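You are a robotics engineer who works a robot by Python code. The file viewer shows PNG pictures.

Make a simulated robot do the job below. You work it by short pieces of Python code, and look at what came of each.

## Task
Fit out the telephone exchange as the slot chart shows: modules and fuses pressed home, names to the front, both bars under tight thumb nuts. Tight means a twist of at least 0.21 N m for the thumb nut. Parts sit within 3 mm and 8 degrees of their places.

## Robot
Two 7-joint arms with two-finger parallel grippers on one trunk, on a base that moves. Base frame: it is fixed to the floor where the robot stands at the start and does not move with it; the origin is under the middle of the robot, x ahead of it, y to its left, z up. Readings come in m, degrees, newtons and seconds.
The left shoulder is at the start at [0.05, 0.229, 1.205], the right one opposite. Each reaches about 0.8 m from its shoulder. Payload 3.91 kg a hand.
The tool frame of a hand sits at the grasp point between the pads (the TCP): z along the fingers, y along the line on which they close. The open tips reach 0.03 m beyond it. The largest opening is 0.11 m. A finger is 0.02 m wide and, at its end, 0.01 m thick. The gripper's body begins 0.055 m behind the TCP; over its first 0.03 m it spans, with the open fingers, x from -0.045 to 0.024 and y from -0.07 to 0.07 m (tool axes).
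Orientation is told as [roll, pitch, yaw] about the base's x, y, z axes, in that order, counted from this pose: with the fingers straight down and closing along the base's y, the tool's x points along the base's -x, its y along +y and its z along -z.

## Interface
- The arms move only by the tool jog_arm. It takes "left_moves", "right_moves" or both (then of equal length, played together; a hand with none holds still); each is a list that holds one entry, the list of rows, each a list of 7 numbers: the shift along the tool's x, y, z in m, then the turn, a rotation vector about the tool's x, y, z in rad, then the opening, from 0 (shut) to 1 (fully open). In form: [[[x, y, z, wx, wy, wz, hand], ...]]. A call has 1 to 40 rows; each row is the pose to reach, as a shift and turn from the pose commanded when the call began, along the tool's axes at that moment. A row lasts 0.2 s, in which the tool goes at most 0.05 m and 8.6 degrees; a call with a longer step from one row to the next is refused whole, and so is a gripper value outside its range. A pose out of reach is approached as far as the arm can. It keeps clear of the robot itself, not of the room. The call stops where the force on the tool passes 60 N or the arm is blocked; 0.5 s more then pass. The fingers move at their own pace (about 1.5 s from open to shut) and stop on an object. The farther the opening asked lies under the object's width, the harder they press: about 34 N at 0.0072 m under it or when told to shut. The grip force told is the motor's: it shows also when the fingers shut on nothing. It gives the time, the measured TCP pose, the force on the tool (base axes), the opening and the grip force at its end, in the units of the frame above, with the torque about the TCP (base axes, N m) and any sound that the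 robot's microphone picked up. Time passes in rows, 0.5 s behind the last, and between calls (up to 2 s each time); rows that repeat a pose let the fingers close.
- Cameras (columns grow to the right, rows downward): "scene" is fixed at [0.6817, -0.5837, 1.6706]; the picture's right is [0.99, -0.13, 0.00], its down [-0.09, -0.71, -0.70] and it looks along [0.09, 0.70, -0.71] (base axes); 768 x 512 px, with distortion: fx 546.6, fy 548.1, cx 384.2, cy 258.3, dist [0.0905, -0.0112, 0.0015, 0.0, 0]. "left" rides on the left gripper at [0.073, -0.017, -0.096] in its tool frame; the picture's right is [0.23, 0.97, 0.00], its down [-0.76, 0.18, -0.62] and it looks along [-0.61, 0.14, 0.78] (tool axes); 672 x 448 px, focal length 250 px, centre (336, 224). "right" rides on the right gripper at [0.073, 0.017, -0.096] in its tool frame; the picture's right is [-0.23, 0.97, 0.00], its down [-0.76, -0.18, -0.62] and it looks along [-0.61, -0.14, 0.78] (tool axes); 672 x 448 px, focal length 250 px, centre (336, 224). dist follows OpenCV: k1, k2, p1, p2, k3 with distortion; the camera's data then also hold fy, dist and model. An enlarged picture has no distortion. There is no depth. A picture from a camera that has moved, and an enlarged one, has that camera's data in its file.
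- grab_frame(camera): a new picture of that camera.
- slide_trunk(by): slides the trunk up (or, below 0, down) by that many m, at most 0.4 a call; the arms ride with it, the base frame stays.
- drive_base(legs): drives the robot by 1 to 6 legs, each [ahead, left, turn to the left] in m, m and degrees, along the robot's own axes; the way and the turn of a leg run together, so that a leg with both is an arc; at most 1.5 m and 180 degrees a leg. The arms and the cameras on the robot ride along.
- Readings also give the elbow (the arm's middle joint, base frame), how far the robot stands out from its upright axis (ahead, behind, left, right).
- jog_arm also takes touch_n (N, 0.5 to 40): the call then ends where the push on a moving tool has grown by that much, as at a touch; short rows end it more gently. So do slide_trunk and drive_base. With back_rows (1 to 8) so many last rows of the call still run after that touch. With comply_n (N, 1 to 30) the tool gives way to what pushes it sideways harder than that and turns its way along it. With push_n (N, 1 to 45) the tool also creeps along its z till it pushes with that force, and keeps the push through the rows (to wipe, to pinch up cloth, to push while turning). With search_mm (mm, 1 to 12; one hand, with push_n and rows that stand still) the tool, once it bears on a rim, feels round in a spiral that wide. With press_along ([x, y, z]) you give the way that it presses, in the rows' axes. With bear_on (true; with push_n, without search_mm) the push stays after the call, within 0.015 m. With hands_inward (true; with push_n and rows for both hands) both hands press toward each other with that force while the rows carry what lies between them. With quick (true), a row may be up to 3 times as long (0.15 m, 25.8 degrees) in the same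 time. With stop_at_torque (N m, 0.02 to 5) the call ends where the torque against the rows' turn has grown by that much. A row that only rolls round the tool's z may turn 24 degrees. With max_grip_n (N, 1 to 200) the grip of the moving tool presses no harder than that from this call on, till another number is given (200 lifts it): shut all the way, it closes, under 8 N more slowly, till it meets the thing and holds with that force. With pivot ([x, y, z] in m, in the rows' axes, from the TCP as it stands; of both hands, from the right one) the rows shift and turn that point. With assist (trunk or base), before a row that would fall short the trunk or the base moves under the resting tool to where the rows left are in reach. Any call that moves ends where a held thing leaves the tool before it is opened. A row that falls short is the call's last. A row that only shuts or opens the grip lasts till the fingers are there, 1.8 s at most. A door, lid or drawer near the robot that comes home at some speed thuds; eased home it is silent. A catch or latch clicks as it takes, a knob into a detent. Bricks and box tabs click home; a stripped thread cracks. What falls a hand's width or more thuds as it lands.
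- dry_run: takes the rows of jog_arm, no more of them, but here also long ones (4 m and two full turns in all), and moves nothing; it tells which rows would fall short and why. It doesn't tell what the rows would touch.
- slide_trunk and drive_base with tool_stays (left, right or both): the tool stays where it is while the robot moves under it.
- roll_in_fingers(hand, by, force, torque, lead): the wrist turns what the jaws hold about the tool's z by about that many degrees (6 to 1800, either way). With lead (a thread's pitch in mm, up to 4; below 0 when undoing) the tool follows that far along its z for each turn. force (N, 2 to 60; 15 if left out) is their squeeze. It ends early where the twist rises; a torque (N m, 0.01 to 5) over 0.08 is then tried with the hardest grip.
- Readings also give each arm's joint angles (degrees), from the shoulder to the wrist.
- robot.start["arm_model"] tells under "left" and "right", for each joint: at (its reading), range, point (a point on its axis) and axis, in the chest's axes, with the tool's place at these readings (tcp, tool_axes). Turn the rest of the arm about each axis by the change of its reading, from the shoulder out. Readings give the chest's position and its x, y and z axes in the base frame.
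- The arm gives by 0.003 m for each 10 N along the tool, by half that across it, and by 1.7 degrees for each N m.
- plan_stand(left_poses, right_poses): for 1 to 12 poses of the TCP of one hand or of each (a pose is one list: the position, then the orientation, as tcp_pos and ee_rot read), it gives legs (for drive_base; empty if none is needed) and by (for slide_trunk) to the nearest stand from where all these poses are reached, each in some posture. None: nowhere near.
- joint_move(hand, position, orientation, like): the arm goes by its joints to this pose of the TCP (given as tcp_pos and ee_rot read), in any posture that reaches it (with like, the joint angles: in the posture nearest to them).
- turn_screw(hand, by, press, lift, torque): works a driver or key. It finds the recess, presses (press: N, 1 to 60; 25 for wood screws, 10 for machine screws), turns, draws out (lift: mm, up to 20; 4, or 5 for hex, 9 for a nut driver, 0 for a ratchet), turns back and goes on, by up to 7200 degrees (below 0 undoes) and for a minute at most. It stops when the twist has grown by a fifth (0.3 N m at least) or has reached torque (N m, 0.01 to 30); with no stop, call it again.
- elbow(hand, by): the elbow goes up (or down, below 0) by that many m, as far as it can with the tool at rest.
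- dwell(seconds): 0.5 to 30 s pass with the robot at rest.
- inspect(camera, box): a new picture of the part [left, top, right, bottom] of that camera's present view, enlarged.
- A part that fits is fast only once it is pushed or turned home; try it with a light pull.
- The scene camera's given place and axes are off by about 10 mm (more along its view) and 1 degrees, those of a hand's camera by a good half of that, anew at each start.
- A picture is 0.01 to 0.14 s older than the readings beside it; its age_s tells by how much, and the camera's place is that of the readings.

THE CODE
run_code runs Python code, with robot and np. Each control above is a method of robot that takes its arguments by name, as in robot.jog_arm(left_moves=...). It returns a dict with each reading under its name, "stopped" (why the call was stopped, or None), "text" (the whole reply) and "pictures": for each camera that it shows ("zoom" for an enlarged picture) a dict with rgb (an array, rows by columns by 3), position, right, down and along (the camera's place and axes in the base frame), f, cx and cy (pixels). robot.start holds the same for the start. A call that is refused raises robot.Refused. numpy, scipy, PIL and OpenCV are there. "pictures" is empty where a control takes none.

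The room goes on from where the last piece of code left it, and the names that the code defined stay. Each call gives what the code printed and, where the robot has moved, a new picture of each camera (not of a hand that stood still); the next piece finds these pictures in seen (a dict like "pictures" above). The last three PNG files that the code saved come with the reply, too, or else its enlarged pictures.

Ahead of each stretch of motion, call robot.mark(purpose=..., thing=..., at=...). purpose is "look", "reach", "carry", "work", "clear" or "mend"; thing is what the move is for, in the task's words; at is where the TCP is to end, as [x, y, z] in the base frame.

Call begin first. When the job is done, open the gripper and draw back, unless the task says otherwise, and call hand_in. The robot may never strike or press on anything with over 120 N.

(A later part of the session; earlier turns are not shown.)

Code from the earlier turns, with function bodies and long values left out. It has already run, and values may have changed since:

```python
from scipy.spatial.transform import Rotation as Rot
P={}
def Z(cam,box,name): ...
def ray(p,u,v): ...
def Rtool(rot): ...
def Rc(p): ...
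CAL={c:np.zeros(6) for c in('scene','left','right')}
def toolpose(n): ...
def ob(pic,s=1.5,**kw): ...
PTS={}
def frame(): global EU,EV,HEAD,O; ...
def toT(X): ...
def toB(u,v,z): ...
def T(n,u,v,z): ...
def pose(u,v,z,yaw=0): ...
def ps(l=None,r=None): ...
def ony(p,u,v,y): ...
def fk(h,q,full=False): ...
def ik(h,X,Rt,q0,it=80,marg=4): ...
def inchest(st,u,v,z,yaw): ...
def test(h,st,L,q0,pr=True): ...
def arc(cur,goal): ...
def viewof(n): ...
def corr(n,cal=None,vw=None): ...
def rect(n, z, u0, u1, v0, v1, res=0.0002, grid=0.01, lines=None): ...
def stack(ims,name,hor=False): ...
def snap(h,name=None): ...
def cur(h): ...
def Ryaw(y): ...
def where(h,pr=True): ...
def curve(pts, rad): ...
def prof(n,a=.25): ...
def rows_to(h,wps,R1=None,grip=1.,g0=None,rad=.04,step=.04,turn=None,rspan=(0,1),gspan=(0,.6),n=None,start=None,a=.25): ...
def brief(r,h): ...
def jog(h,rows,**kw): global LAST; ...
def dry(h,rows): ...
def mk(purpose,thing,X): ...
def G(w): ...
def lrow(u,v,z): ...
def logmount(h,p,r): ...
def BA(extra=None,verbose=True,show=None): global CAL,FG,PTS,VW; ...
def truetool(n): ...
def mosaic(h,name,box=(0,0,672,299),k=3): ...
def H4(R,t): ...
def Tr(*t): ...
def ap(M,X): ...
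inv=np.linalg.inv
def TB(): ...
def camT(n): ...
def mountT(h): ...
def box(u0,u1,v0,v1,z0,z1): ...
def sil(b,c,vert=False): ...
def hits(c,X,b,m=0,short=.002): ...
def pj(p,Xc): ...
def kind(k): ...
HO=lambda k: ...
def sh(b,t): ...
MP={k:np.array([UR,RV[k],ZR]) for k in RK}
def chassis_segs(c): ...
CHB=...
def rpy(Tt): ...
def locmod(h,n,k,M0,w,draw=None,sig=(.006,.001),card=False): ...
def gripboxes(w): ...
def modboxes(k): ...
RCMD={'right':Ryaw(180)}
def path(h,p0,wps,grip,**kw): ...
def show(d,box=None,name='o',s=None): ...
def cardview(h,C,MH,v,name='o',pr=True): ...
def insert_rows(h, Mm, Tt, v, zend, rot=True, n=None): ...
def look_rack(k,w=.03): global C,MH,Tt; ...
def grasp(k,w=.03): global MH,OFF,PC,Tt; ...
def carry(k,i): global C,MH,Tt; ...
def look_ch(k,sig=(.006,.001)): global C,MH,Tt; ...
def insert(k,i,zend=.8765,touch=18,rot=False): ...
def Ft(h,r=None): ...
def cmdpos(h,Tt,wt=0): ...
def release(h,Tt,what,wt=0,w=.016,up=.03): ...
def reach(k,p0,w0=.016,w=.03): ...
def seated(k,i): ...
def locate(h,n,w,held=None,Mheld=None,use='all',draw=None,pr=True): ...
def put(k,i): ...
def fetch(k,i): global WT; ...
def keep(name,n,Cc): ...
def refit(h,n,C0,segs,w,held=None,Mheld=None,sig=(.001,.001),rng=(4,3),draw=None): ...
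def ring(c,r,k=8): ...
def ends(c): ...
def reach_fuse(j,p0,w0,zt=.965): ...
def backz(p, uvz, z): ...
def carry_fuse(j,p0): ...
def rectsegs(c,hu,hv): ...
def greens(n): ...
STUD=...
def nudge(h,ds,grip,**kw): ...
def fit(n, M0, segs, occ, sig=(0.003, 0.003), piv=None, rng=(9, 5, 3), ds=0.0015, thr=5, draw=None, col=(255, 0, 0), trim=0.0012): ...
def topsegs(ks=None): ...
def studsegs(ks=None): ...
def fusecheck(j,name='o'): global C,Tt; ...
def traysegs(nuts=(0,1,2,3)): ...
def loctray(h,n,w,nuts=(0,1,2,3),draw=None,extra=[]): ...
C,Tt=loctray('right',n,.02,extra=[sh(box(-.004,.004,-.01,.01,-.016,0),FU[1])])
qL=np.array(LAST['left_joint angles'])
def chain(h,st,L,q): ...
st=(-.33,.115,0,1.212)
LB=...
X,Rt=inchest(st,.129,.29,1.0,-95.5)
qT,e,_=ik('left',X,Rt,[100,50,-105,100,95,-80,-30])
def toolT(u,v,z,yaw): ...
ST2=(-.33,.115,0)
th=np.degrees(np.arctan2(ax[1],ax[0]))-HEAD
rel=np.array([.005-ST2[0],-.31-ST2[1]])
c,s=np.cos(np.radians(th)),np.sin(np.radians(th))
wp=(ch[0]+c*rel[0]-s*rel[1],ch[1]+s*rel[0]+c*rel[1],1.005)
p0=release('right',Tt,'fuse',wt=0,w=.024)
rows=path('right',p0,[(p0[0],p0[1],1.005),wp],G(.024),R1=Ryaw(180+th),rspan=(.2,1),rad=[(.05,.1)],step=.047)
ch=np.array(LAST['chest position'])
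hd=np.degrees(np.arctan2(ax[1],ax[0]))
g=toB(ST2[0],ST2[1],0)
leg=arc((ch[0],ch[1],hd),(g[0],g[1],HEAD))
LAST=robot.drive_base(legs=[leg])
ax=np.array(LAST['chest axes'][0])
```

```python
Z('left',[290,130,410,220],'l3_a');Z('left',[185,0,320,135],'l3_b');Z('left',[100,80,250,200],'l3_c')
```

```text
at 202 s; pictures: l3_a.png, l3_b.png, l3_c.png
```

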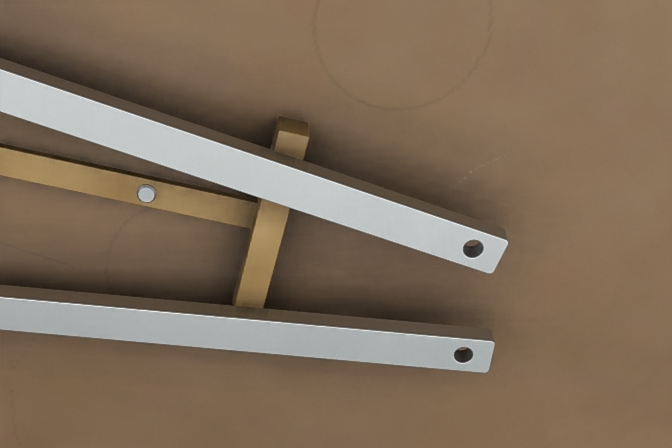

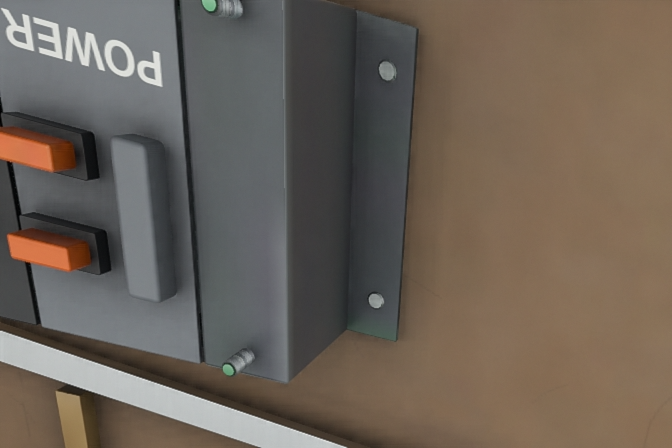

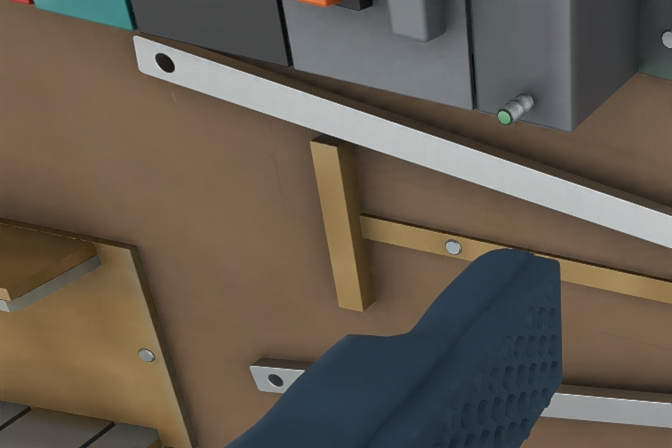

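```python
ob('l3_a',1.2,b1L=(473,248),b2L=(463,354.5),hs1=(146,193))
ob('l3_b',1.2,FL=(209,4.5),BL=(228,369),scrFL=(387,70),scrBL=(376,300))
ob('l3_c',1.2,b1R=(164.5,62.5),b2R=(276,380),BL=(505,117),hs2=(453,247),rscrL=(146,355))
ob('l1_a',1.5,scrBL=(280,303))
S0={k:toB(*v) for k,v in STUD.items()};CAL0={k:v.copy() for k,v in CAL.items()};O0,H0=O.copy(),HEAD
BA(extra=lambda pt:np.concatenate([(pt[k]-S0[k])/.0001 for k in S0]),show=['b1','b2','hs','scr','FL','BR'])
print(O-O0,HEAD-H0,{k:(CAL[k]-CAL0[k]).round(5) for k in CAL})
CAL['right']=CAL0['right']
B1=[toT(PTS['b1L']),toT(PTS['b1R'])];B2=[toT(PTS['b2L']),toT(PTS['b2R'])]
for b in(B1,B2):
    dv=b[0]-b[1];print(np.linalg.norm(dv),np.degrees(np.arctan2(-dv[0],dv[1])),np.degrees(np.arcsin(dv[2]/np.linalg.norm(dv))),(b[0]+b[1])/2)
stack([rect('l3_a',.8095,.13,.21,.44,.51,res=.00015,grid=.005),rect('l3_c',.7915,.09,.125,.015,.07,res=.00015,grid=.005)],'o',hor=True)
```

```text
scene [-0.9366 -0.8743  0.515 ] [  9.1059   4.013  -24.3031] sd [0.07 0.07 0.06] [1.5 1.5 1.3]
left [-0.2298 -0.2131 -0.218 ] [0.775  2.0031 0.0684] sd [0.11 0.09 0.07] [0.3 0.6 0.6]
right [ 0.343  -0.1979 -0.0391] [-1.9019 -3.9571  0.4853] sd [0.09 0.07 0.07] [0.2 0.5 0.6]
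finger [0.0268 0.0098 0.0006] [0.0007 0.0001 0.0003] O [0.6565 0.2622 0.    ] 22.87373709631582
BR [ 0.0541 -0.2222  0.9037] [0.1 0.1 0.1]
FL [-0.0541  0.2222  0.9037] [0.1 0.1 0.1]
b1L [0.1472 0.478  0.8091] [0.5 1.1 1.1]
b1R [0.1043 0.0362 0.7922] [0.4 0.4 0.6]
b2L [0.1946 0.4901 0.81  ] [0.6 1.2 1.2]
b2R [0.2627 0.0516 0.7921] [0.9 0.5 1. ]
hs1 [0.1649 0.3501 0.787 ] [0.6 0.7 1. ]
hs2 [0.1652 0.1504 0.7864] [0.5 0.5 0.7]
scrBL [0.0448 0.2514 0.7877] [0.8 0.5 1.9]
scrFL [-0.0452  0.2513  0.7881] [0.5 0.4 1.1]
scrFR [-0.045  -0.2511  0.788 ] [0.6 0.8 1.2]
rms 0.37191104740841296
[-0.6 -0.4  0.7  1.4  1.   0.5 -0.5 -1.6  0.   0.1  0.   0.   0.5  0.2 -0.7 -0.7  0.   0.  -0.  -0.  -0.1 -0.2 -0.2 -0.2  0.3 -0.4 -0.8  0.2]
views [array([ 0.  , -0.03, -0.01, -0.61,  0.08,  0.06]), array([ 0.02,  0.  ,  0.01,  0.48,  0.09, -0.11]), array([-0.04,  0.02,  0.  ,  0.43,  1.02, -0.29]), array([-0.  , -0.02,  0.02, -0.26,  0.26, -0.02]), array([-0.  , -0.01,  0.07, -0.38, -0.04,  0.26]), array([ 0.  ,  0.02, -0.06, -0.55,  0.2 ,  1.04])]
[0. 0. 0.] 6.622945347345421e-05 {'scene': array([ 0.0001, -0.0001, -0.    , -0.    , -0.    ,  0.0004]), 'left': array([-0.0002,  0.0004,  0.0001, -0.0001,  0.0002, -0.0003]), 'right': array([-0.0003,  0.    , -0.0002,  0.    ,  0.0001, -0.0002])}
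0.4442154101319349 -5.557956534455138 2.187724560542632 [0.1258 0.2571 0.8006]
0.4441530768675404 8.82605847115052 2.3104024814553936 [0.2287 0.2708 0.8011]
at 202 s; pictures: o.png
```

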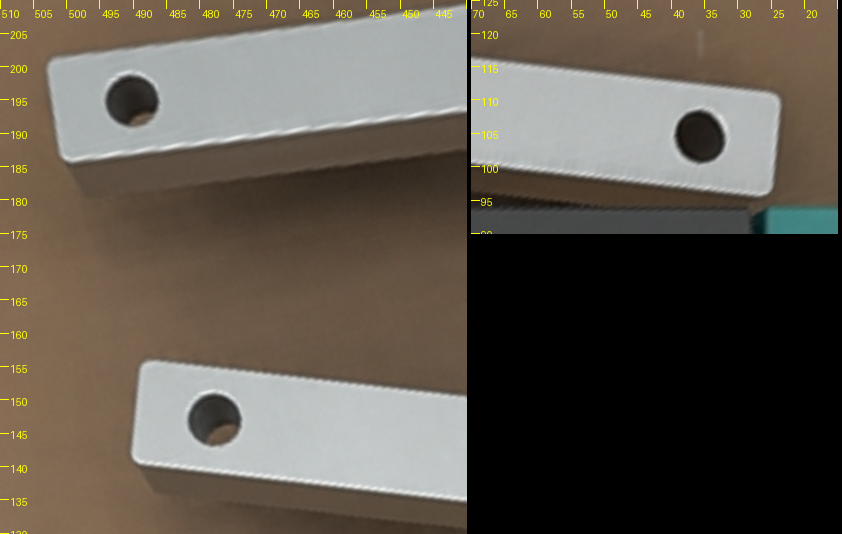

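```python
def barframe(b):
    y=(b[0]-b[1]);y/=np.linalg.norm(y);x=np.cross(y,[0,0,1]);x/=np.linalg.norm(x);return H4(np.stack([x,y,np.cross(x,y)],1),(b[0]+b[1])/2)
BF=[barframe(B1),barframe(B2)]
def bargrip(M,s): return M@H4(Rtool([0,0,-90]),np.array([0,s,.0194]))
Gt=bargrip(BF[1],0);print(Gt[:3,3],rpy(Gt))
over=Gt[:3,3].copy();over[2]=.95
X,Rt=inchest(st,*over,-81.17);qT,e,_=ik('left',X,Rt,[93,26,-105,72,97,-78,-45]);print(qT,e)
qL=np.array(LAST['left_joint angles'])
for s in np.linspace(0,1,6):
    x,R,pts,_=fk('left',qL+(qT-qL)*s,True);print(round(s,1),(x+[st[0],st[1],st[3]]).round(3),R[:,2].round(2),(pts[3]+[st[0],st[1],st[3]]).round(2))
mk('reach','bar',toB(*Gt[:3,3]))
LAST=robot.joint_move(hand='left',position=[float(a) for a in toB(*over)],orientation=[0.,0.,float(HEAD-81.17)],like=[float(a) for a in qT])
brief(LAST,'left');where('left');RCMD['left']=Ryaw(-81.17)
```

```text
[0.2288 0.2701 0.8205] [  0.     2.31 -81.17]
[  91.1473   25.6373 -106.0011   71.2692   96.1013  -75.6774  -36.4541] 2.4495961784152428e-06
0.0 [0.006 0.362 1.142] [ 0. -0. -1.] [-0.19  0.59  1.38]
0.2 [0.042 0.476 1.128] [ 0.13 -0.23 -0.96] [-0.26  0.64  1.3 ]
0.4 [0.071 0.501 1.046] [ 0.15 -0.47 -0.87] [-0.25  0.65  1.19]
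0.6 [0.121 0.418 0.965] [ 0.03 -0.59 -0.81] [-0.17  0.62  1.12]
0.8 [0.167 0.31  0.93 ] [-0.12 -0.44 -0.89] [-0.06  0.55  1.13]
1.0 [0.229 0.27  0.95 ] [ 0. -0. -1.] [0.01 0.46 1.21]
t 206.6 stop None F [-0.1 -0.8  0.1] M [-0.01  0.03 -0.01] w 0.1101 gf 0.1 q [88.6, 25.9, -102.0, 71.0, 92.9, -77.9, -36.2] chest z 1.2134
left at [0.2301 0.2699 0.949 ] rpy [ -0.05   0.26 -81.3 ]
at 207 s; pictures: scene, left
```

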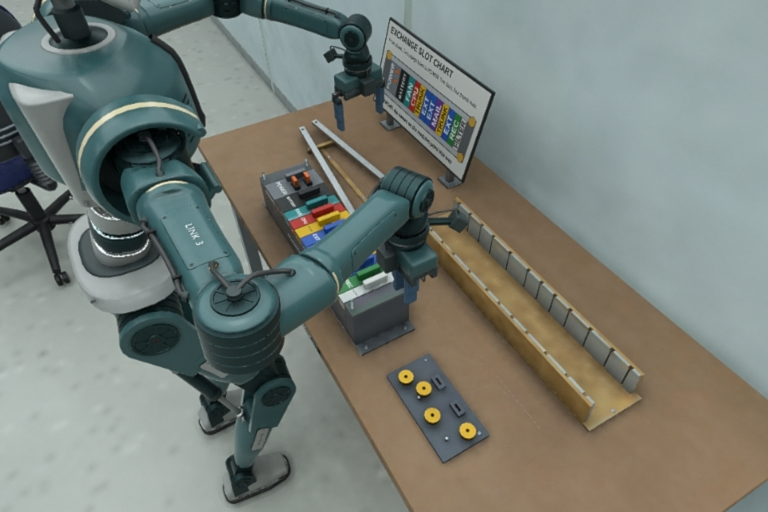

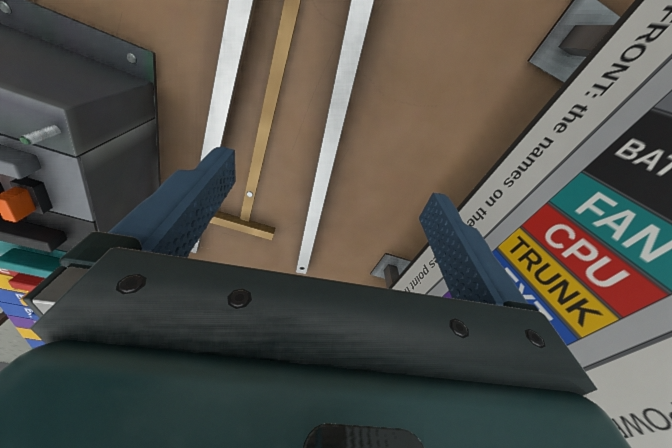

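```python
BARBOX=box(-.0077,.0077,-.234,.234,-.010,0)
def barsegs(M,c,holes=True):
    cl=ap(inv(M),c);out=[(ap(M,a),ap(M,b)) for a,b in sil(BARBOX,cl) if a[2]>-.001]
    q=rectsegs([0,0,-.0002],.0075,.2338)
    out=[(ap(M,a),ap(M,b),M[:3,3]) for a,b in q]
    if holes:
        for s in(-1,1): out+=[(ap(M,a),ap(M,b),ap(M,2*a-[0,s*.2221,0])) for a,b in ring([0,s*.2221,0],.0039)]*2
    return out
def scr(k,r=.0037): c=toT(PTS[k]);return [s+(c,) for s in ring(c,r)]*2
def locbars(n,w,bars,draw=None,extra=[],rng=(12,7,4,3)):
    C0=camT(n);segs=sum([barsegs(BF[i],C0[:3,3]) for i in bars],[])+scr('hs1')+scr('hs2')+scr('scrBL')+scr('scrFL')+studsegs(['BL','FL'])*2+extra
    occ=[(mountT('left'),gripboxes(w),.001),(C0,CHB,-.0006)]
    M,info=fit(n,inv(C0),segs,occ,sig=(.0015,.0015),rng=rng,draw=draw,ds=.002,trim=.0005);C2=inv(M);T2=C2@inv(mountT('left'))
    print('hand',T2[:3,3],rpy(T2),info);return C2,T2
n=mosaic('left','lb',box=(0,0,448,299));d=P[n]['rgb'].copy()
C,Tt=locbars(n,.11,[0,1],draw=d);show(d,s=.75)
```

```text
hand [0.23   0.2718 0.9489] [ -0.09   0.27 -81.23] {'n': 538, 'inl': 291, 'med': 0.64, 'dx': array([-0.01, -0.04, -0.07,  0.18, -1.89,  0.02]), 'sd': array([0.06, 0.06, 0.03, 0.26, 0.28, 0.2 ])}
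at 207 s; pictures: o.png
```

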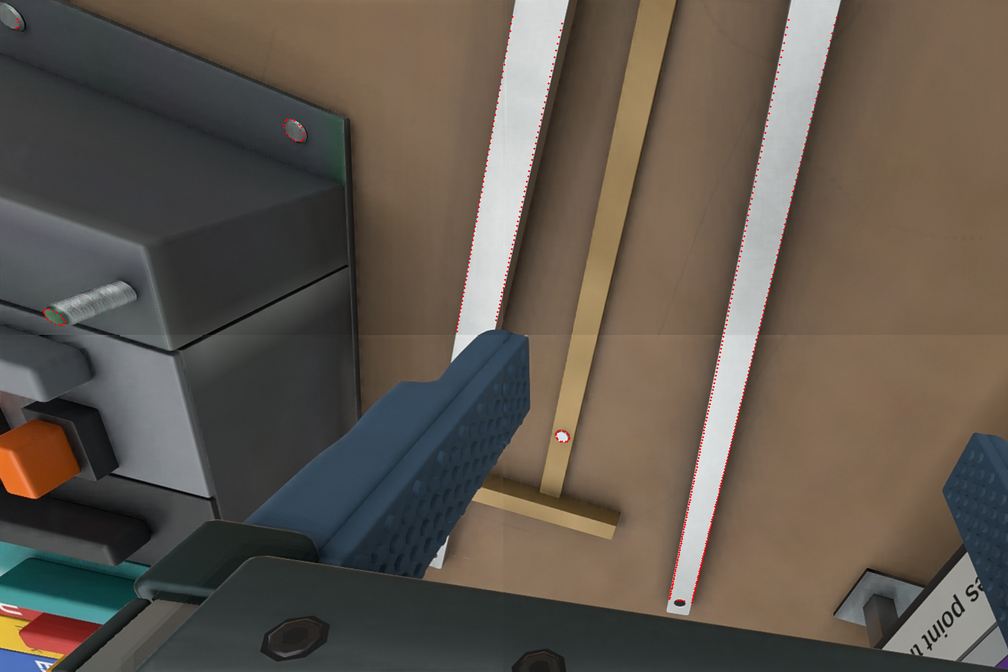

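```python
def RB(M): return TB()[:3,:3]@M[:3,:3]
def barpose(n,M0,w,draw=None,sig=([.004,.01,.01],[.002,.0003,.002])):
    # bar -> camera, from its top edges
    q=rectsegs([0,0,-.0002],.0075,.2338);segs=[(a,b,np.zeros(3)) for a,b in q]
    M,info=fit(n,M0,segs,[(mountT('left'),gripboxes(w),.001)],sig=sig,piv=ap(inv(M0)@inv(mountT('left')),[0,0,.022]),rng=(12,7,4,3),draw=draw,col=(0,255,0))
    print('bar fit',info);return M
p0=Tt[:3,3];g=Gt[:3,3]
rows=path('left',p0,[g+[0,0,.05],g],G(.03),g0=G(.09),gspan=(0,.45),R1=RB(Gt),rspan=(0,.7),rad=.02,n=8);RCMD['left']=RB(Gt)
r=jog('left',rows)
n=mosaic('left','lb',box=(0,0,448,299));d=P[n]['rgb'].copy()
C,Tt=locbars(n,.03,[0,1],draw=d);show(d,s=.75)
E=inv(Gt)@Tt;print('error in tool axes',E[:3,3]*1000,Rot.from_matrix(E[:3,:3]).as_rotvec(degrees=True))
```

```text
t 208.5 stop None F [-0.1  0.6 -0.6] M [ 0.01 -0.01  0.01] w 0.0305 gf 0.0 q [76.0, 18.8, -105.6, 58.0, 87.5, -67.8, -39.3] chest z 1.2107
   > left joints allow a turn about the tool's z of: [130.0, -210.0]
hand [0.2283 0.2711 0.8207] [ -0.17   2.28 -81.15] {'n': 272, 'inl': 136, 'med': 0.52, 'dx': array([-0.07, -0.01,  0.02,  0.72, -3.01,  1.02]), 'sd': array([0.07, 0.08, 0.04, 0.24, 1.27, 0.35])}
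error in tool axes [ 1.0511 -0.3592 -0.2097] [ 0.176  -0.0294 -0.0244]
at 209 s; pictures: scene, left, o.png
```

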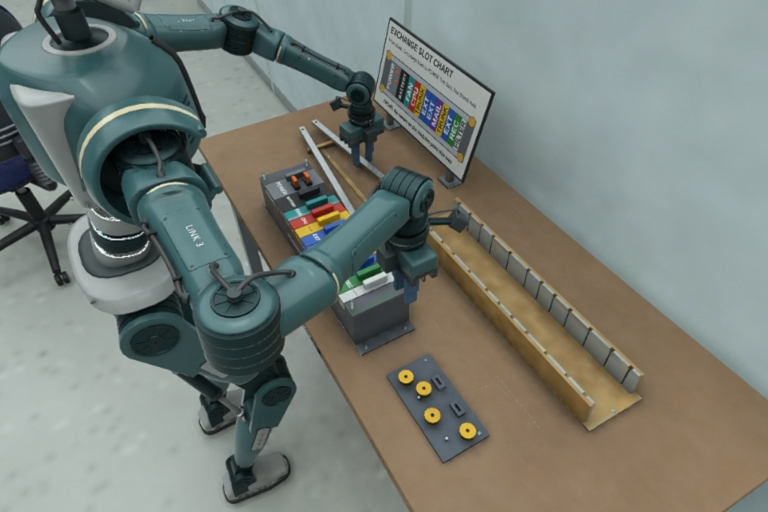

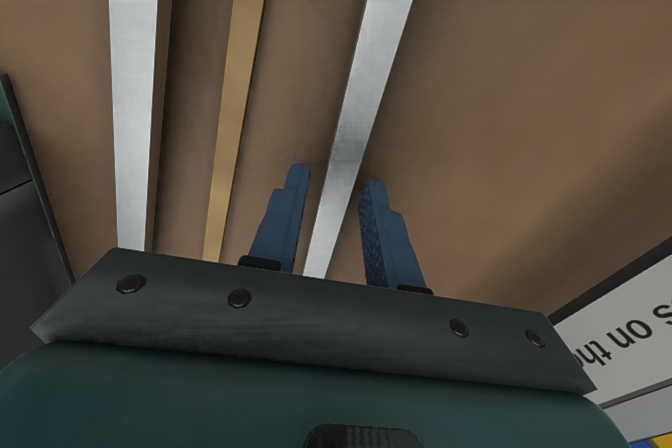

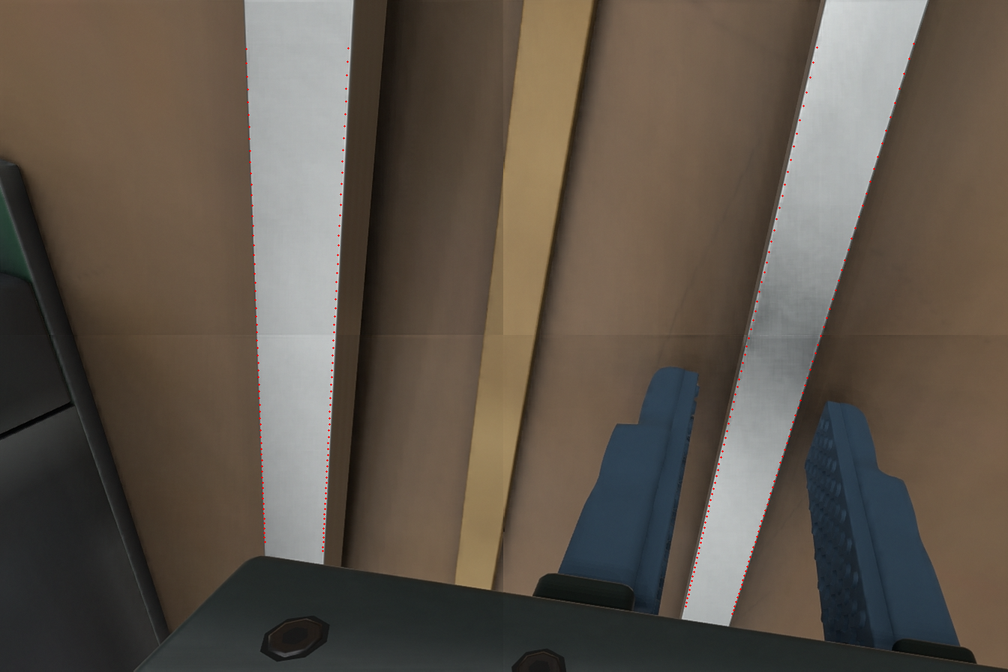

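```python
r=jog('left',[[0,0,0,0,0,0,0]]);assert .013<r['left_width']<.018
TBAR=inv(Tt)@BF[1];TBAR=inv(Gt)@BF[1]   # bar in the tool
p0=Gt[:3,3]
Mh=Tr(-.0541,0,.9205);Gh=bargrip(Mh,0);tgt=Gh[:3,3]
mk('carry','front bar',toB(-.0541,0,.913))
rows=path('left',p0,[(p0[0],p0[1],.97),(tgt[0],tgt[1],.97),tgt],0,R1=RB(Gh),rspan=(.22,.85),rad=[(.08,.08),(.05,.03)],step=.04)
r=dry('left',rows);assert 'every row' in r['text']
r=jog('left',rows);RCMD['left']=RB(Gh)
Z('scene',[250,155,300,195],'s_FL');Z('right',[240,195,310,255],'r_FR');Z('scene',[328,275,378,315],'s_FR')
```

```text
t 209.3 stop None F [-0.2  0.6 -0.2] M [-0.04 -0.04 -0.02] w 0.0151 gf 34.3 q [76.0, 19.0, -105.5, 58.2, 87.4, -67.8, -39.3] chest z 1.2107
   > left joints allow a turn about the tool's z of: [130.0, -210.0]
18 every row is in reach
t 213.2 stop None F [ 0.4 -0.1 -2.3] M [0.02 0.02 0.02] w 0.0151 gf 34.1 q [87.1, -8.1, -103.3, 100.5, 84.7, -77.7, 19.5] chest z 1.216
   > left joints allow a turn about the tool's z of: [190.0, -150.0]
at 213 s; pictures: scene, left, s_FL.png, r_FR.png, s_FR.png
```

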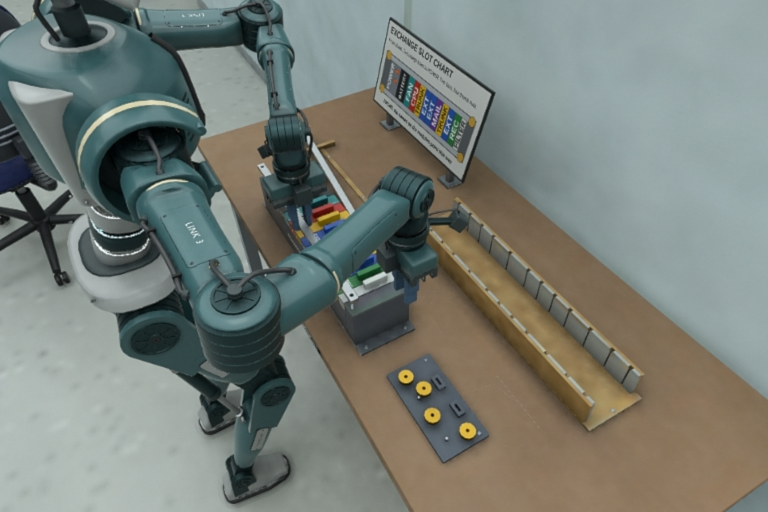

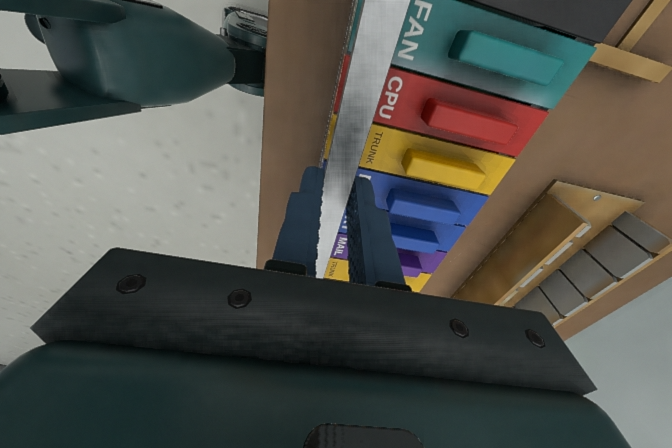

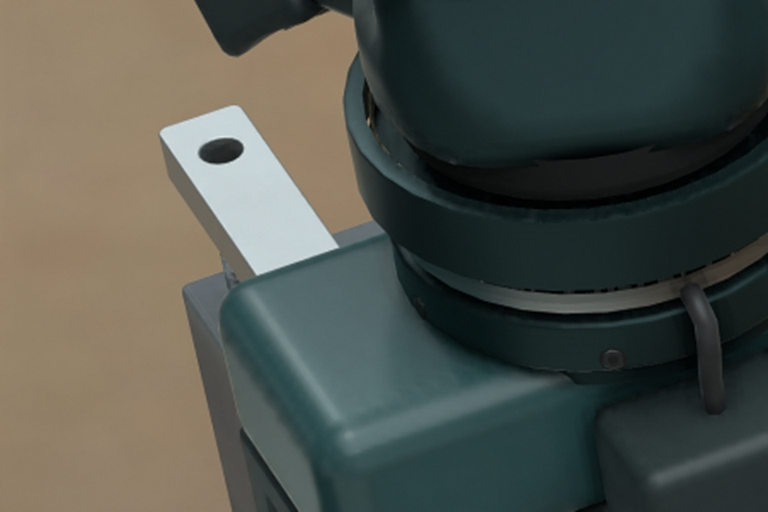

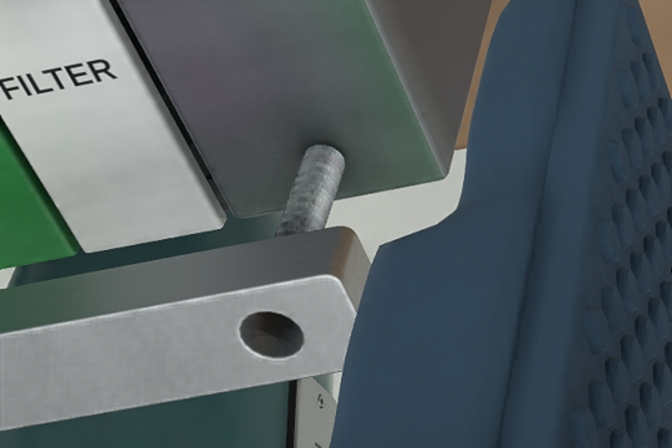

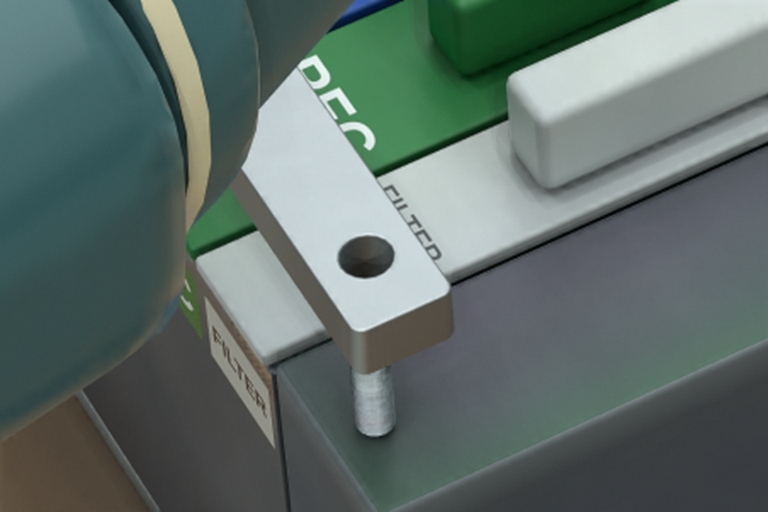

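```python
def locright(n,w=.024,draw=None,studs=('BR',),nuts=(0,1,2,3),extra=[]):
    C0=camT(n);bs=[sh(b,t) for k,t in MP.items() for b in modboxes(k)]
    segs=topsegs()+studsegs(list(studs))*3+traysegs(nuts)*2
    M,info=fit(n,inv(C0),segs,[(mountT('right'),gripboxes(w),.001),(C0,bs,-.0006),(C0,extra,.001)],sig=(.0015,.002),rng=(10,6,4,3),draw=draw,trim=.0008)
    C2=inv(M);T2=C2@inv(mountT('right'));print('right hand',T2[:3,3],rpy(T2),info);return C2,T2
n=mosaic('right','ro');d=P[n]['rgb'].copy()
CR,TR=locright(n,draw=d,extra=[box(-.063,-.045,-.24,.24,.909,.922)]);show(d,(0,100,1700,897),s=.6)
def rayT(p,u,v):
    o,dd=ray(p,u,v);return toT(o),np.array([dd@EU,dd@EV,dd[2]])
def triT(rs):
    A=sum(np.eye(3)-np.outer(dd,dd) for o,dd in rs);b=sum((np.eye(3)-np.outer(dd,dd))@o for o,dd in rs);X=np.linalg.solve(A,b)
    return X,[round(float(np.linalg.norm(np.cross(X-o,dd))*1000),2) for o,dd in rs]
pr=keep('tmp','r_FR',CR)
rs=[rayT(pr,272,334),rayT(corr('s_FR'),365,256)];hR,e=triT(rs);print('right hole',hR,e,[r[1] for r in rs])
print('stud base check',triT([rayT(pr,324,158),rayT(corr('s_FR'),375,421)]))
o,dd=rayT(corr('s_FL'),220,151)
for z in(.918,.920,.922): X=o+dd*(z-o[2])/dd[2];print('left hole',X,np.linalg.norm(X-hR))
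n=mosaic('left','lc',box=(224,0,672,299));d=P[n]['rgb'].copy()
MBc=barpose(n,inv(mountT('left'))@TBAR,.016,draw=d)
def locleft(n,MBc,draw=None):
    C0=camT(n);bs=[sh(b,t) for k,t in MP.items() for b in modboxes(k)]
    M,info=fit(n,inv(C0),topsegs(),[(mountT('left'),gripboxes(.016),.001),(C0,bs,-.0006),(inv(MBc),[BARBOX],.0015)],sig=(.0015,.002),rng=(14,8,4,3),draw=draw)
    C2=inv(M);T2=C2@inv(mountT('left'));print('left hand',T2[:3,3],rpy(T2),info);return C2,T2
C,Tt=locleft(n,MBc,d);show(d,name='a',s=.6)
print('holes by the left camera',ap(C@MBc,[0,.2221,0]),ap(C@MBc,[0,-.2221,0]))
```

```text
right hand [ 0.0075 -0.3091  1.004 ] [ -0.22   0.08 179.77] {'n': 1531, 'inl': 1289, 'med': 0.56, 'dx': array([ 0.04, -0.08,  0.07, -0.93,  0.33, -1.66]), 'sd': array([0.01, 0.05, 0.02, 0.22, 0.1 , 0.09])}
right hole [-0.054  -0.2238  0.9221] [0.28, 0.28] [array([-0.5607,  0.4154, -0.7163]), array([ 0.2548,  0.5899, -0.7662])]
stud base check (array([-0.0543, -0.2224,  0.8837]), [0.13, 0.13])
left hole [-0.0524  0.225   0.918 ] 0.4488786271571754
left hole [-0.053   0.2223  0.92  ] 0.44616188818767877
left hole [-0.0537  0.2196  0.922 ] 0.44345497631742825
bar fit {'n': 122, 'inl': 122, 'med': 0.17, 'dx': array([ 0.01, -0.05,  0.05, -0.65, -0.  ,  2.1 ]), 'sd': array([0.22, 0.57, 0.06, 0.1 , 0.3 , 0.5 ])}
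left hand [-0.0529 -0.0005  0.9418] [ -0.05  -0.17 -90.11] {'n': 661, 'inl': 514, 'med': 0.59, 'dx': array([-0.02, -0.02, -0.03, -0.55, -0.97, -0.7 ]), 'sd': array([0.05, 0.07, 0.03, 0.22, 0.16, 0.17])}
holes by the left camera [-0.0533  0.2215  0.9239] [-0.0538 -0.2227  0.9251]
at 213 s; pictures: o.png, a.png
```

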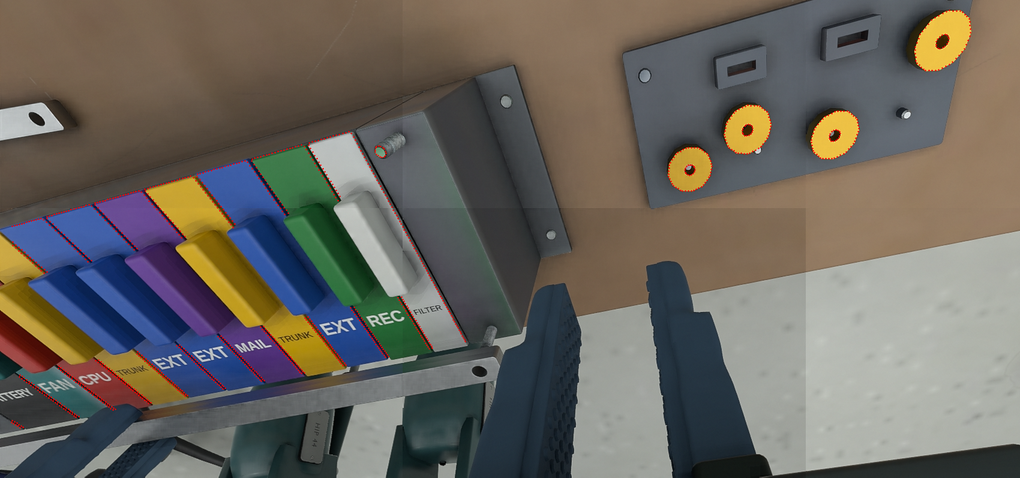

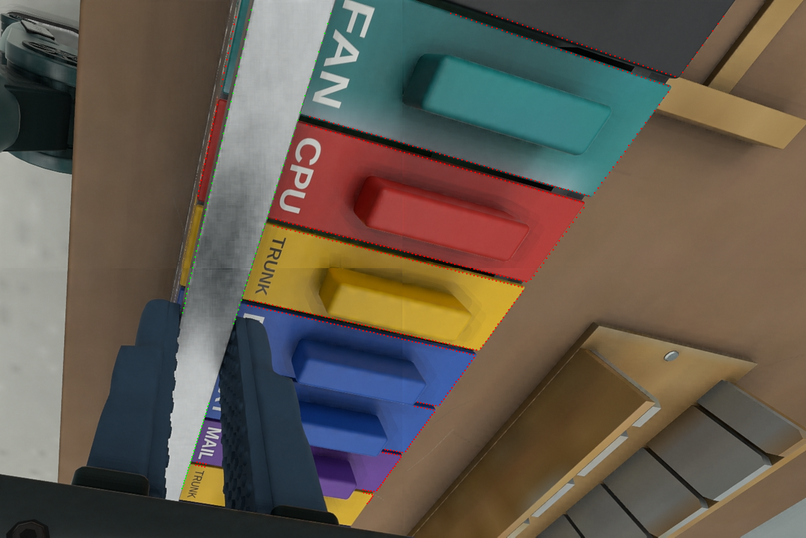

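```python
r=nudge('left',[(-.0005,.0016,-.002),(-.0005,.0016,-.006),(-.0005,.0016,-.015),(-.0005,.0016,-.024),(-.0005,.0016,-.033)],0,touch_n=6)
where('left')
Z('scene',[250,155,300,195],'s_FL');Z('right',[240,195,310,255],'r_FR');Z('scene',[328,275,378,315],'s_FR')
```

```text
t 215.3 stop stopped in row 5 (left hand): the force on the tool changed by as much as was asked; the commanded pose now lies on the row's line, as far along as the tool got F [-0.1  0.  -1.9] M [0.   0.   0.01] w 0.0151 gf 33.7 q [84.3, -8.4, -106.1, 99.2, 81.7, -75.8, 19.4] chest z 1.2159
   > left joints allow a turn about the tool's z of: [190.0, -170.0]
   > stopped in row 5 (left hand): the force on the tool changed by as much as was asked; the commanded pose now lies on the row's line, as far along as the tool got
left at [-0.0563  0.0008  0.9146] rpy [ -0.06  -0.15 -90.06]
at 215 s; pictures: scene, left, s_FL.png, r_FR.png, s_FR.png
```

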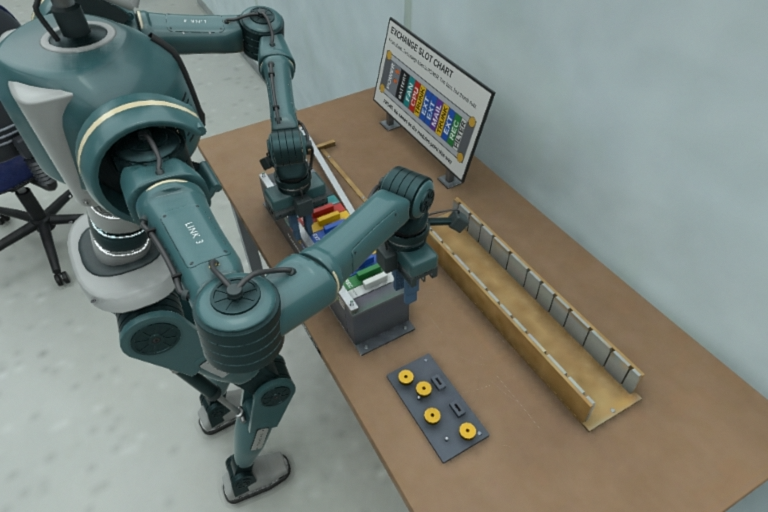

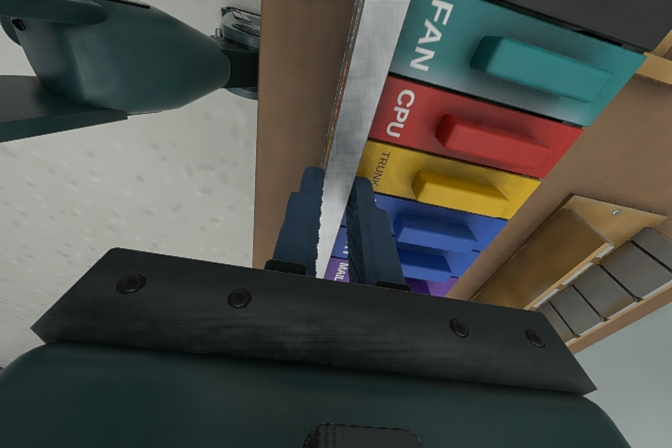

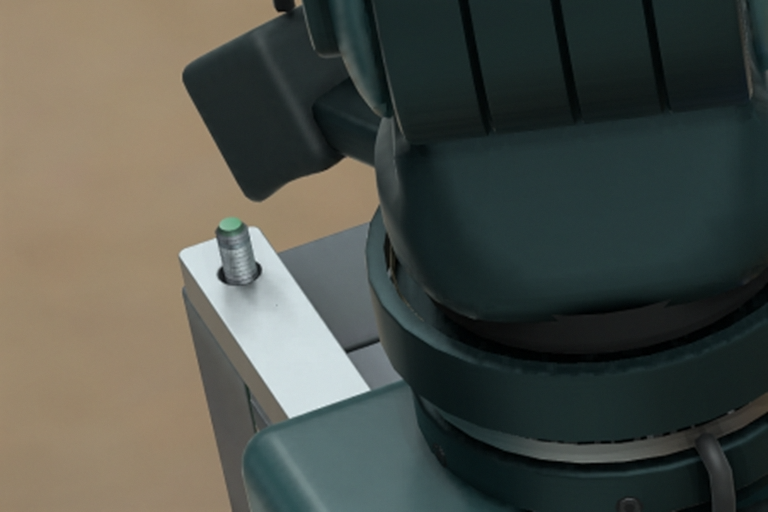

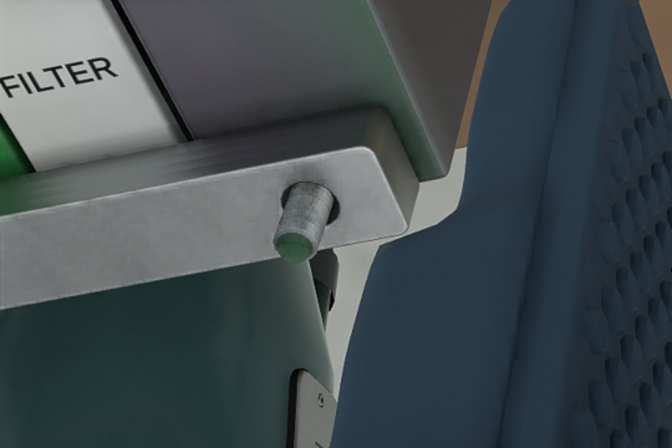

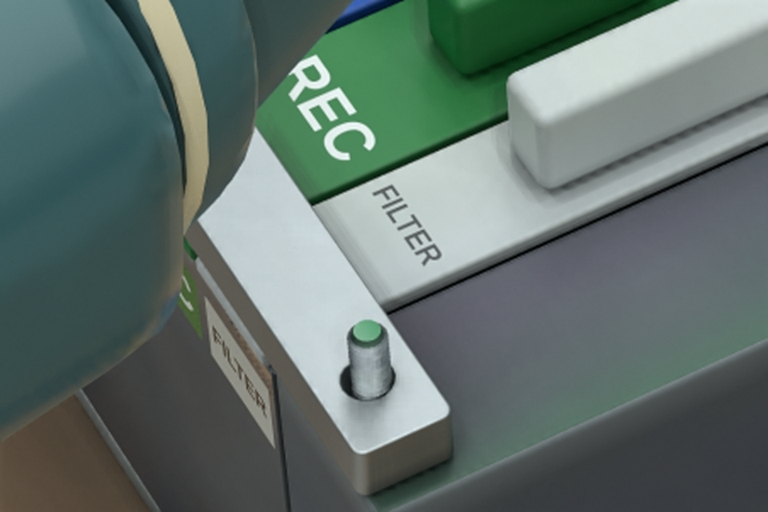

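```python
p0=np.array([-.0541,0.0,.9137])
mk('clear','front bar',toB(*(p0+[0,0,.04])))
jog('left',[[0,0,0.0005,0,0,0,G(.024)]])
SG=.095;Gt=bargrip(BF[0],SG);g=Gt[:3,3];print(g,rpy(Gt))
mk('reach','rear bar',toB(*g))
rows=path('left',p0,[(p0[0],p0[1],.975),(g[0],g[1],.975),g+[0,0,.001]],G(.03),g0=G(.024),gspan=(.3,.6),R1=RB(Gt),rspan=(.2,.8),rad=[(.035,.06),(.08,.08)],step=.045)
r=dry('left',rows);assert 'every row' in r['text']
r=jog('left',rows);RCMD['left']=RB(Gt)
n=mosaic('left','lb',box=(0,0,448,299));d=P[n]['rgb'].copy()
C,Tt=locbars(n,.03,[0],draw=d,rng=(16,9,4,3));show(d,s=.75)
E=inv(Gt)@Tt;print('error in tool axes',E[:3,3]*1000,Rot.from_matrix(E[:3,:3]).as_rotvec(degrees=True))
```

```text
t 216.4 stop None F [-0.1 -0.1  0.1] M [-0.01  0.02  0.02] w 0.0243 gf 0.0 q [84.2, -8.4, -106.2, 99.1, 81.6, -75.7, 19.3] chest z 1.216
   > left joints allow a turn about the tool's z of: [190.0, -170.0]
[0.1349 0.3508 0.8236] [  0.     2.19 -95.56]
17 every row is in reach
t 220.1 stop None F [ 0.2 -0.4 -1.1] M [ 0.01 -0.    0.  ] w 0.0296 gf 0.1 q [78.5, 42.4, -110.7, 90.7, 78.4, -63.6, -42.3] chest z 1.213
   > left joints allow a turn about the tool's z of: [130.0, -220.0]
hand [0.1346 0.3529 0.8202] [  0.07   2.3  -95.48] {'n': 144, 'inl': 144, 'med': 0.16, 'dx': array([-0.01,  0.01, -0.01, -2.09,  0.06,  3.73]), 'sd': array([0.08, 0.09, 0.04, 0.24, 1.49, 0.42])}
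error in tool axes [ 1.8831 -0.4748  3.4708] [-0.0644  0.1133 -0.0807]
at 220 s; pictures: scene, left, o.png
```

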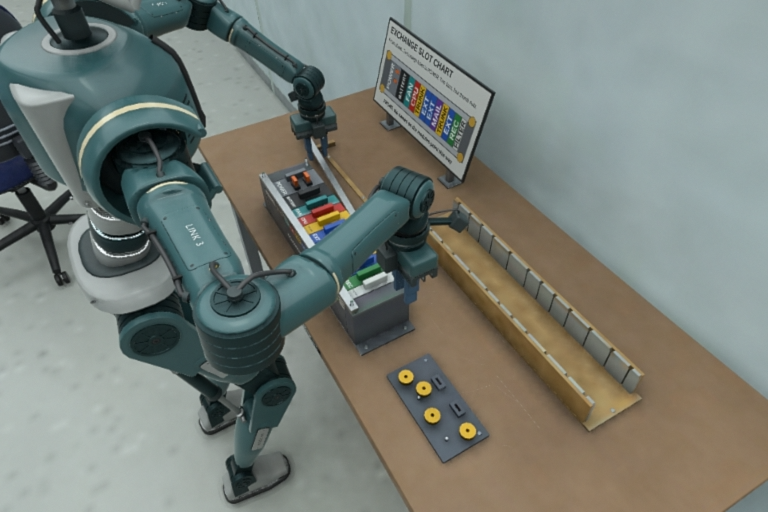

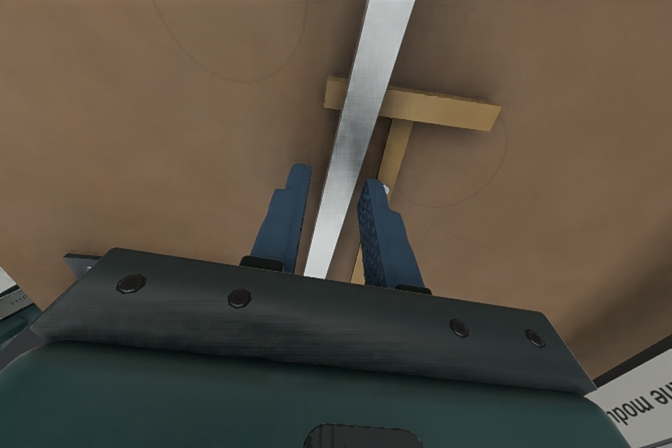

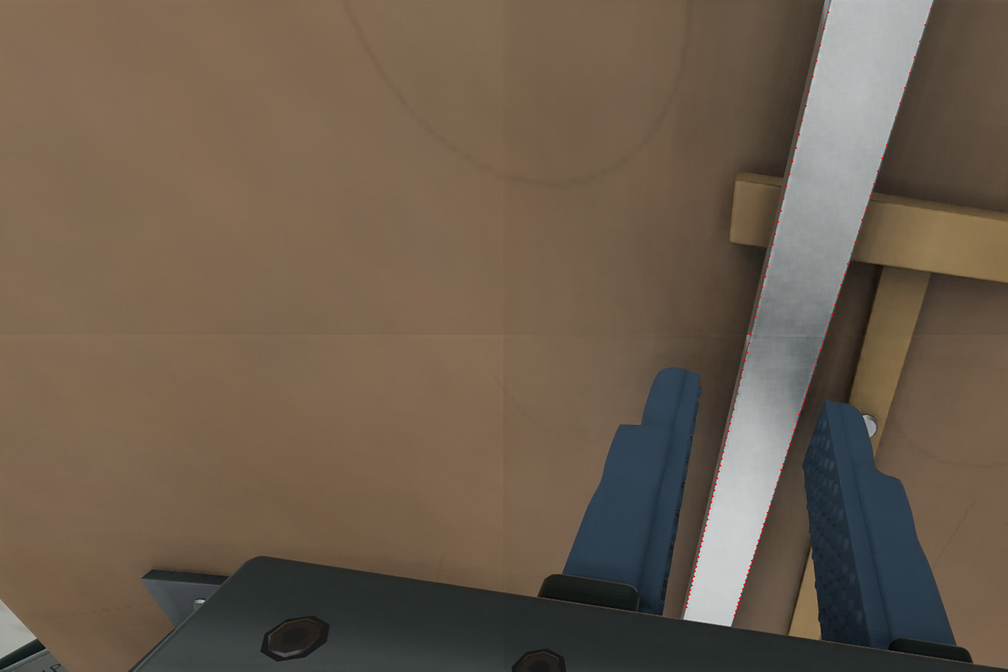

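```python
r=jog('left',[[0,0,.0012,0,0,0,G(.022)],[0,0,.0012,0,0,0,0]]);assert .013<r['left_width']<.018
TBAR=inv(Gt)@BF[0];p0=Gt[:3,3]
Mh=Tr(.0541,0,.9205);Gh=bargrip(Mh,SG)
mk('carry','rear bar',toB(.0541,SG,.913))
Rmid=Ryaw(-95.56)
p1=np.array([p0[0],p0[1],.945])
rows=path('left',p0,[p1],0,R1=Rmid,rspan=(.3,1),n=7)
r=jog('left',rows);RCMD['left']=Rmid;where('left')
Z('scene',[280,70,390,220],'s_bar')
```

```text
t 220.8 stop None F [-0.1  1.2  1.9] M [-0.01  0.    0.04] w 0.0155 gf 34.0 q [78.5, 42.4, -110.6, 90.6, 78.3, -63.6, -42.3] chest z 1.2131
   > left joints allow a turn about the tool's z of: [130.0, -220.0]
t 222.6 stop None F [ 0.1 -0.3 -1.9] M [ 0.13 -0.    0.02] w 0.0154 gf 34.2 q [90.1, 48.8, -105.8, 100.6, 87.0, -74.8, -43.4] chest z 1.2193
   > left joints allow a turn about the tool's z of: [120.0, -210.0]
left at [0.132  0.3502 0.944 ] rpy [ -0.08   0.32 -95.71]
at 223 s; pictures: scene, left, s_bar.png
```

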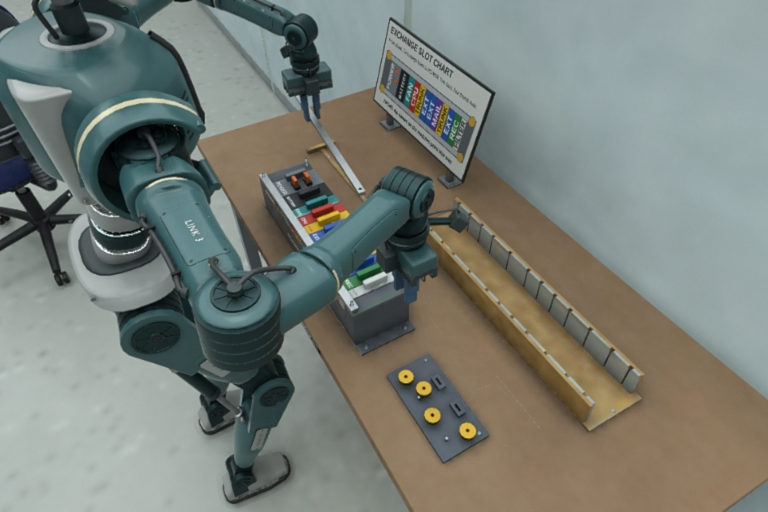

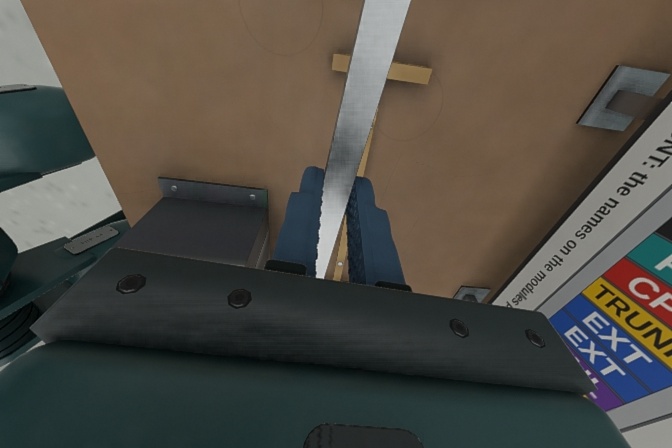

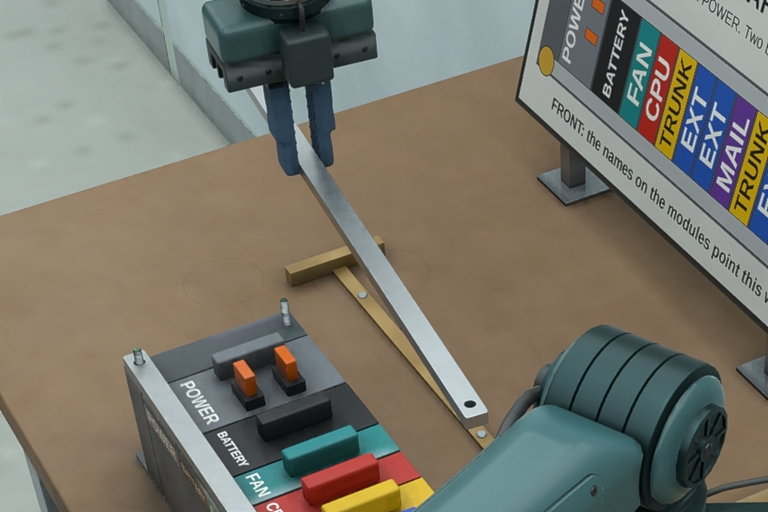

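```python
o,dd=rayT(corr('s_bar'),469.5,403.5)
Tl=camT(snap('left'))@inv(mountT('left'));print(Tl[:3,3]);gp=Tl[:3,3]-[0,0,.0194]
for z in(.905,.91,.915,.92,.925): X=o+dd*(z-o[2])/dd[2];print(X,np.linalg.norm(X-gp))
print('expected',ap(Tl@TBAR,[0,-.2221,0]))
n=mosaic('left','lc',box=(224,0,448,299));MBc=barpose(n,inv(mountT('left'))@TBAR,.016)
```

```text
[0.132  0.3502 0.944 ]
[0.1106 0.0545 0.905 ] 0.29712877669113824
[0.108  0.0489 0.91  ] 0.3025685127952183
[0.1053 0.0434 0.915 ] 0.3081165494489207
[0.1026 0.0378 0.92  ] 0.31376714178761506
[0.0999 0.0323 0.925 ] 0.3195148487924945
expected [0.1005 0.0348 0.9228]
bar fit {'n': 120, 'inl': 120, 'med': 0.13, 'dx': array([ 0.03, -0.07,  0.13, -0.61, -0.  ,  3.22]), 'sd': array([0.22, 0.57, 0.06, 0.09, 0.3 , 0.49])}
at 223 s; pictures: 583_zoom.png, 584_zoom.png
```

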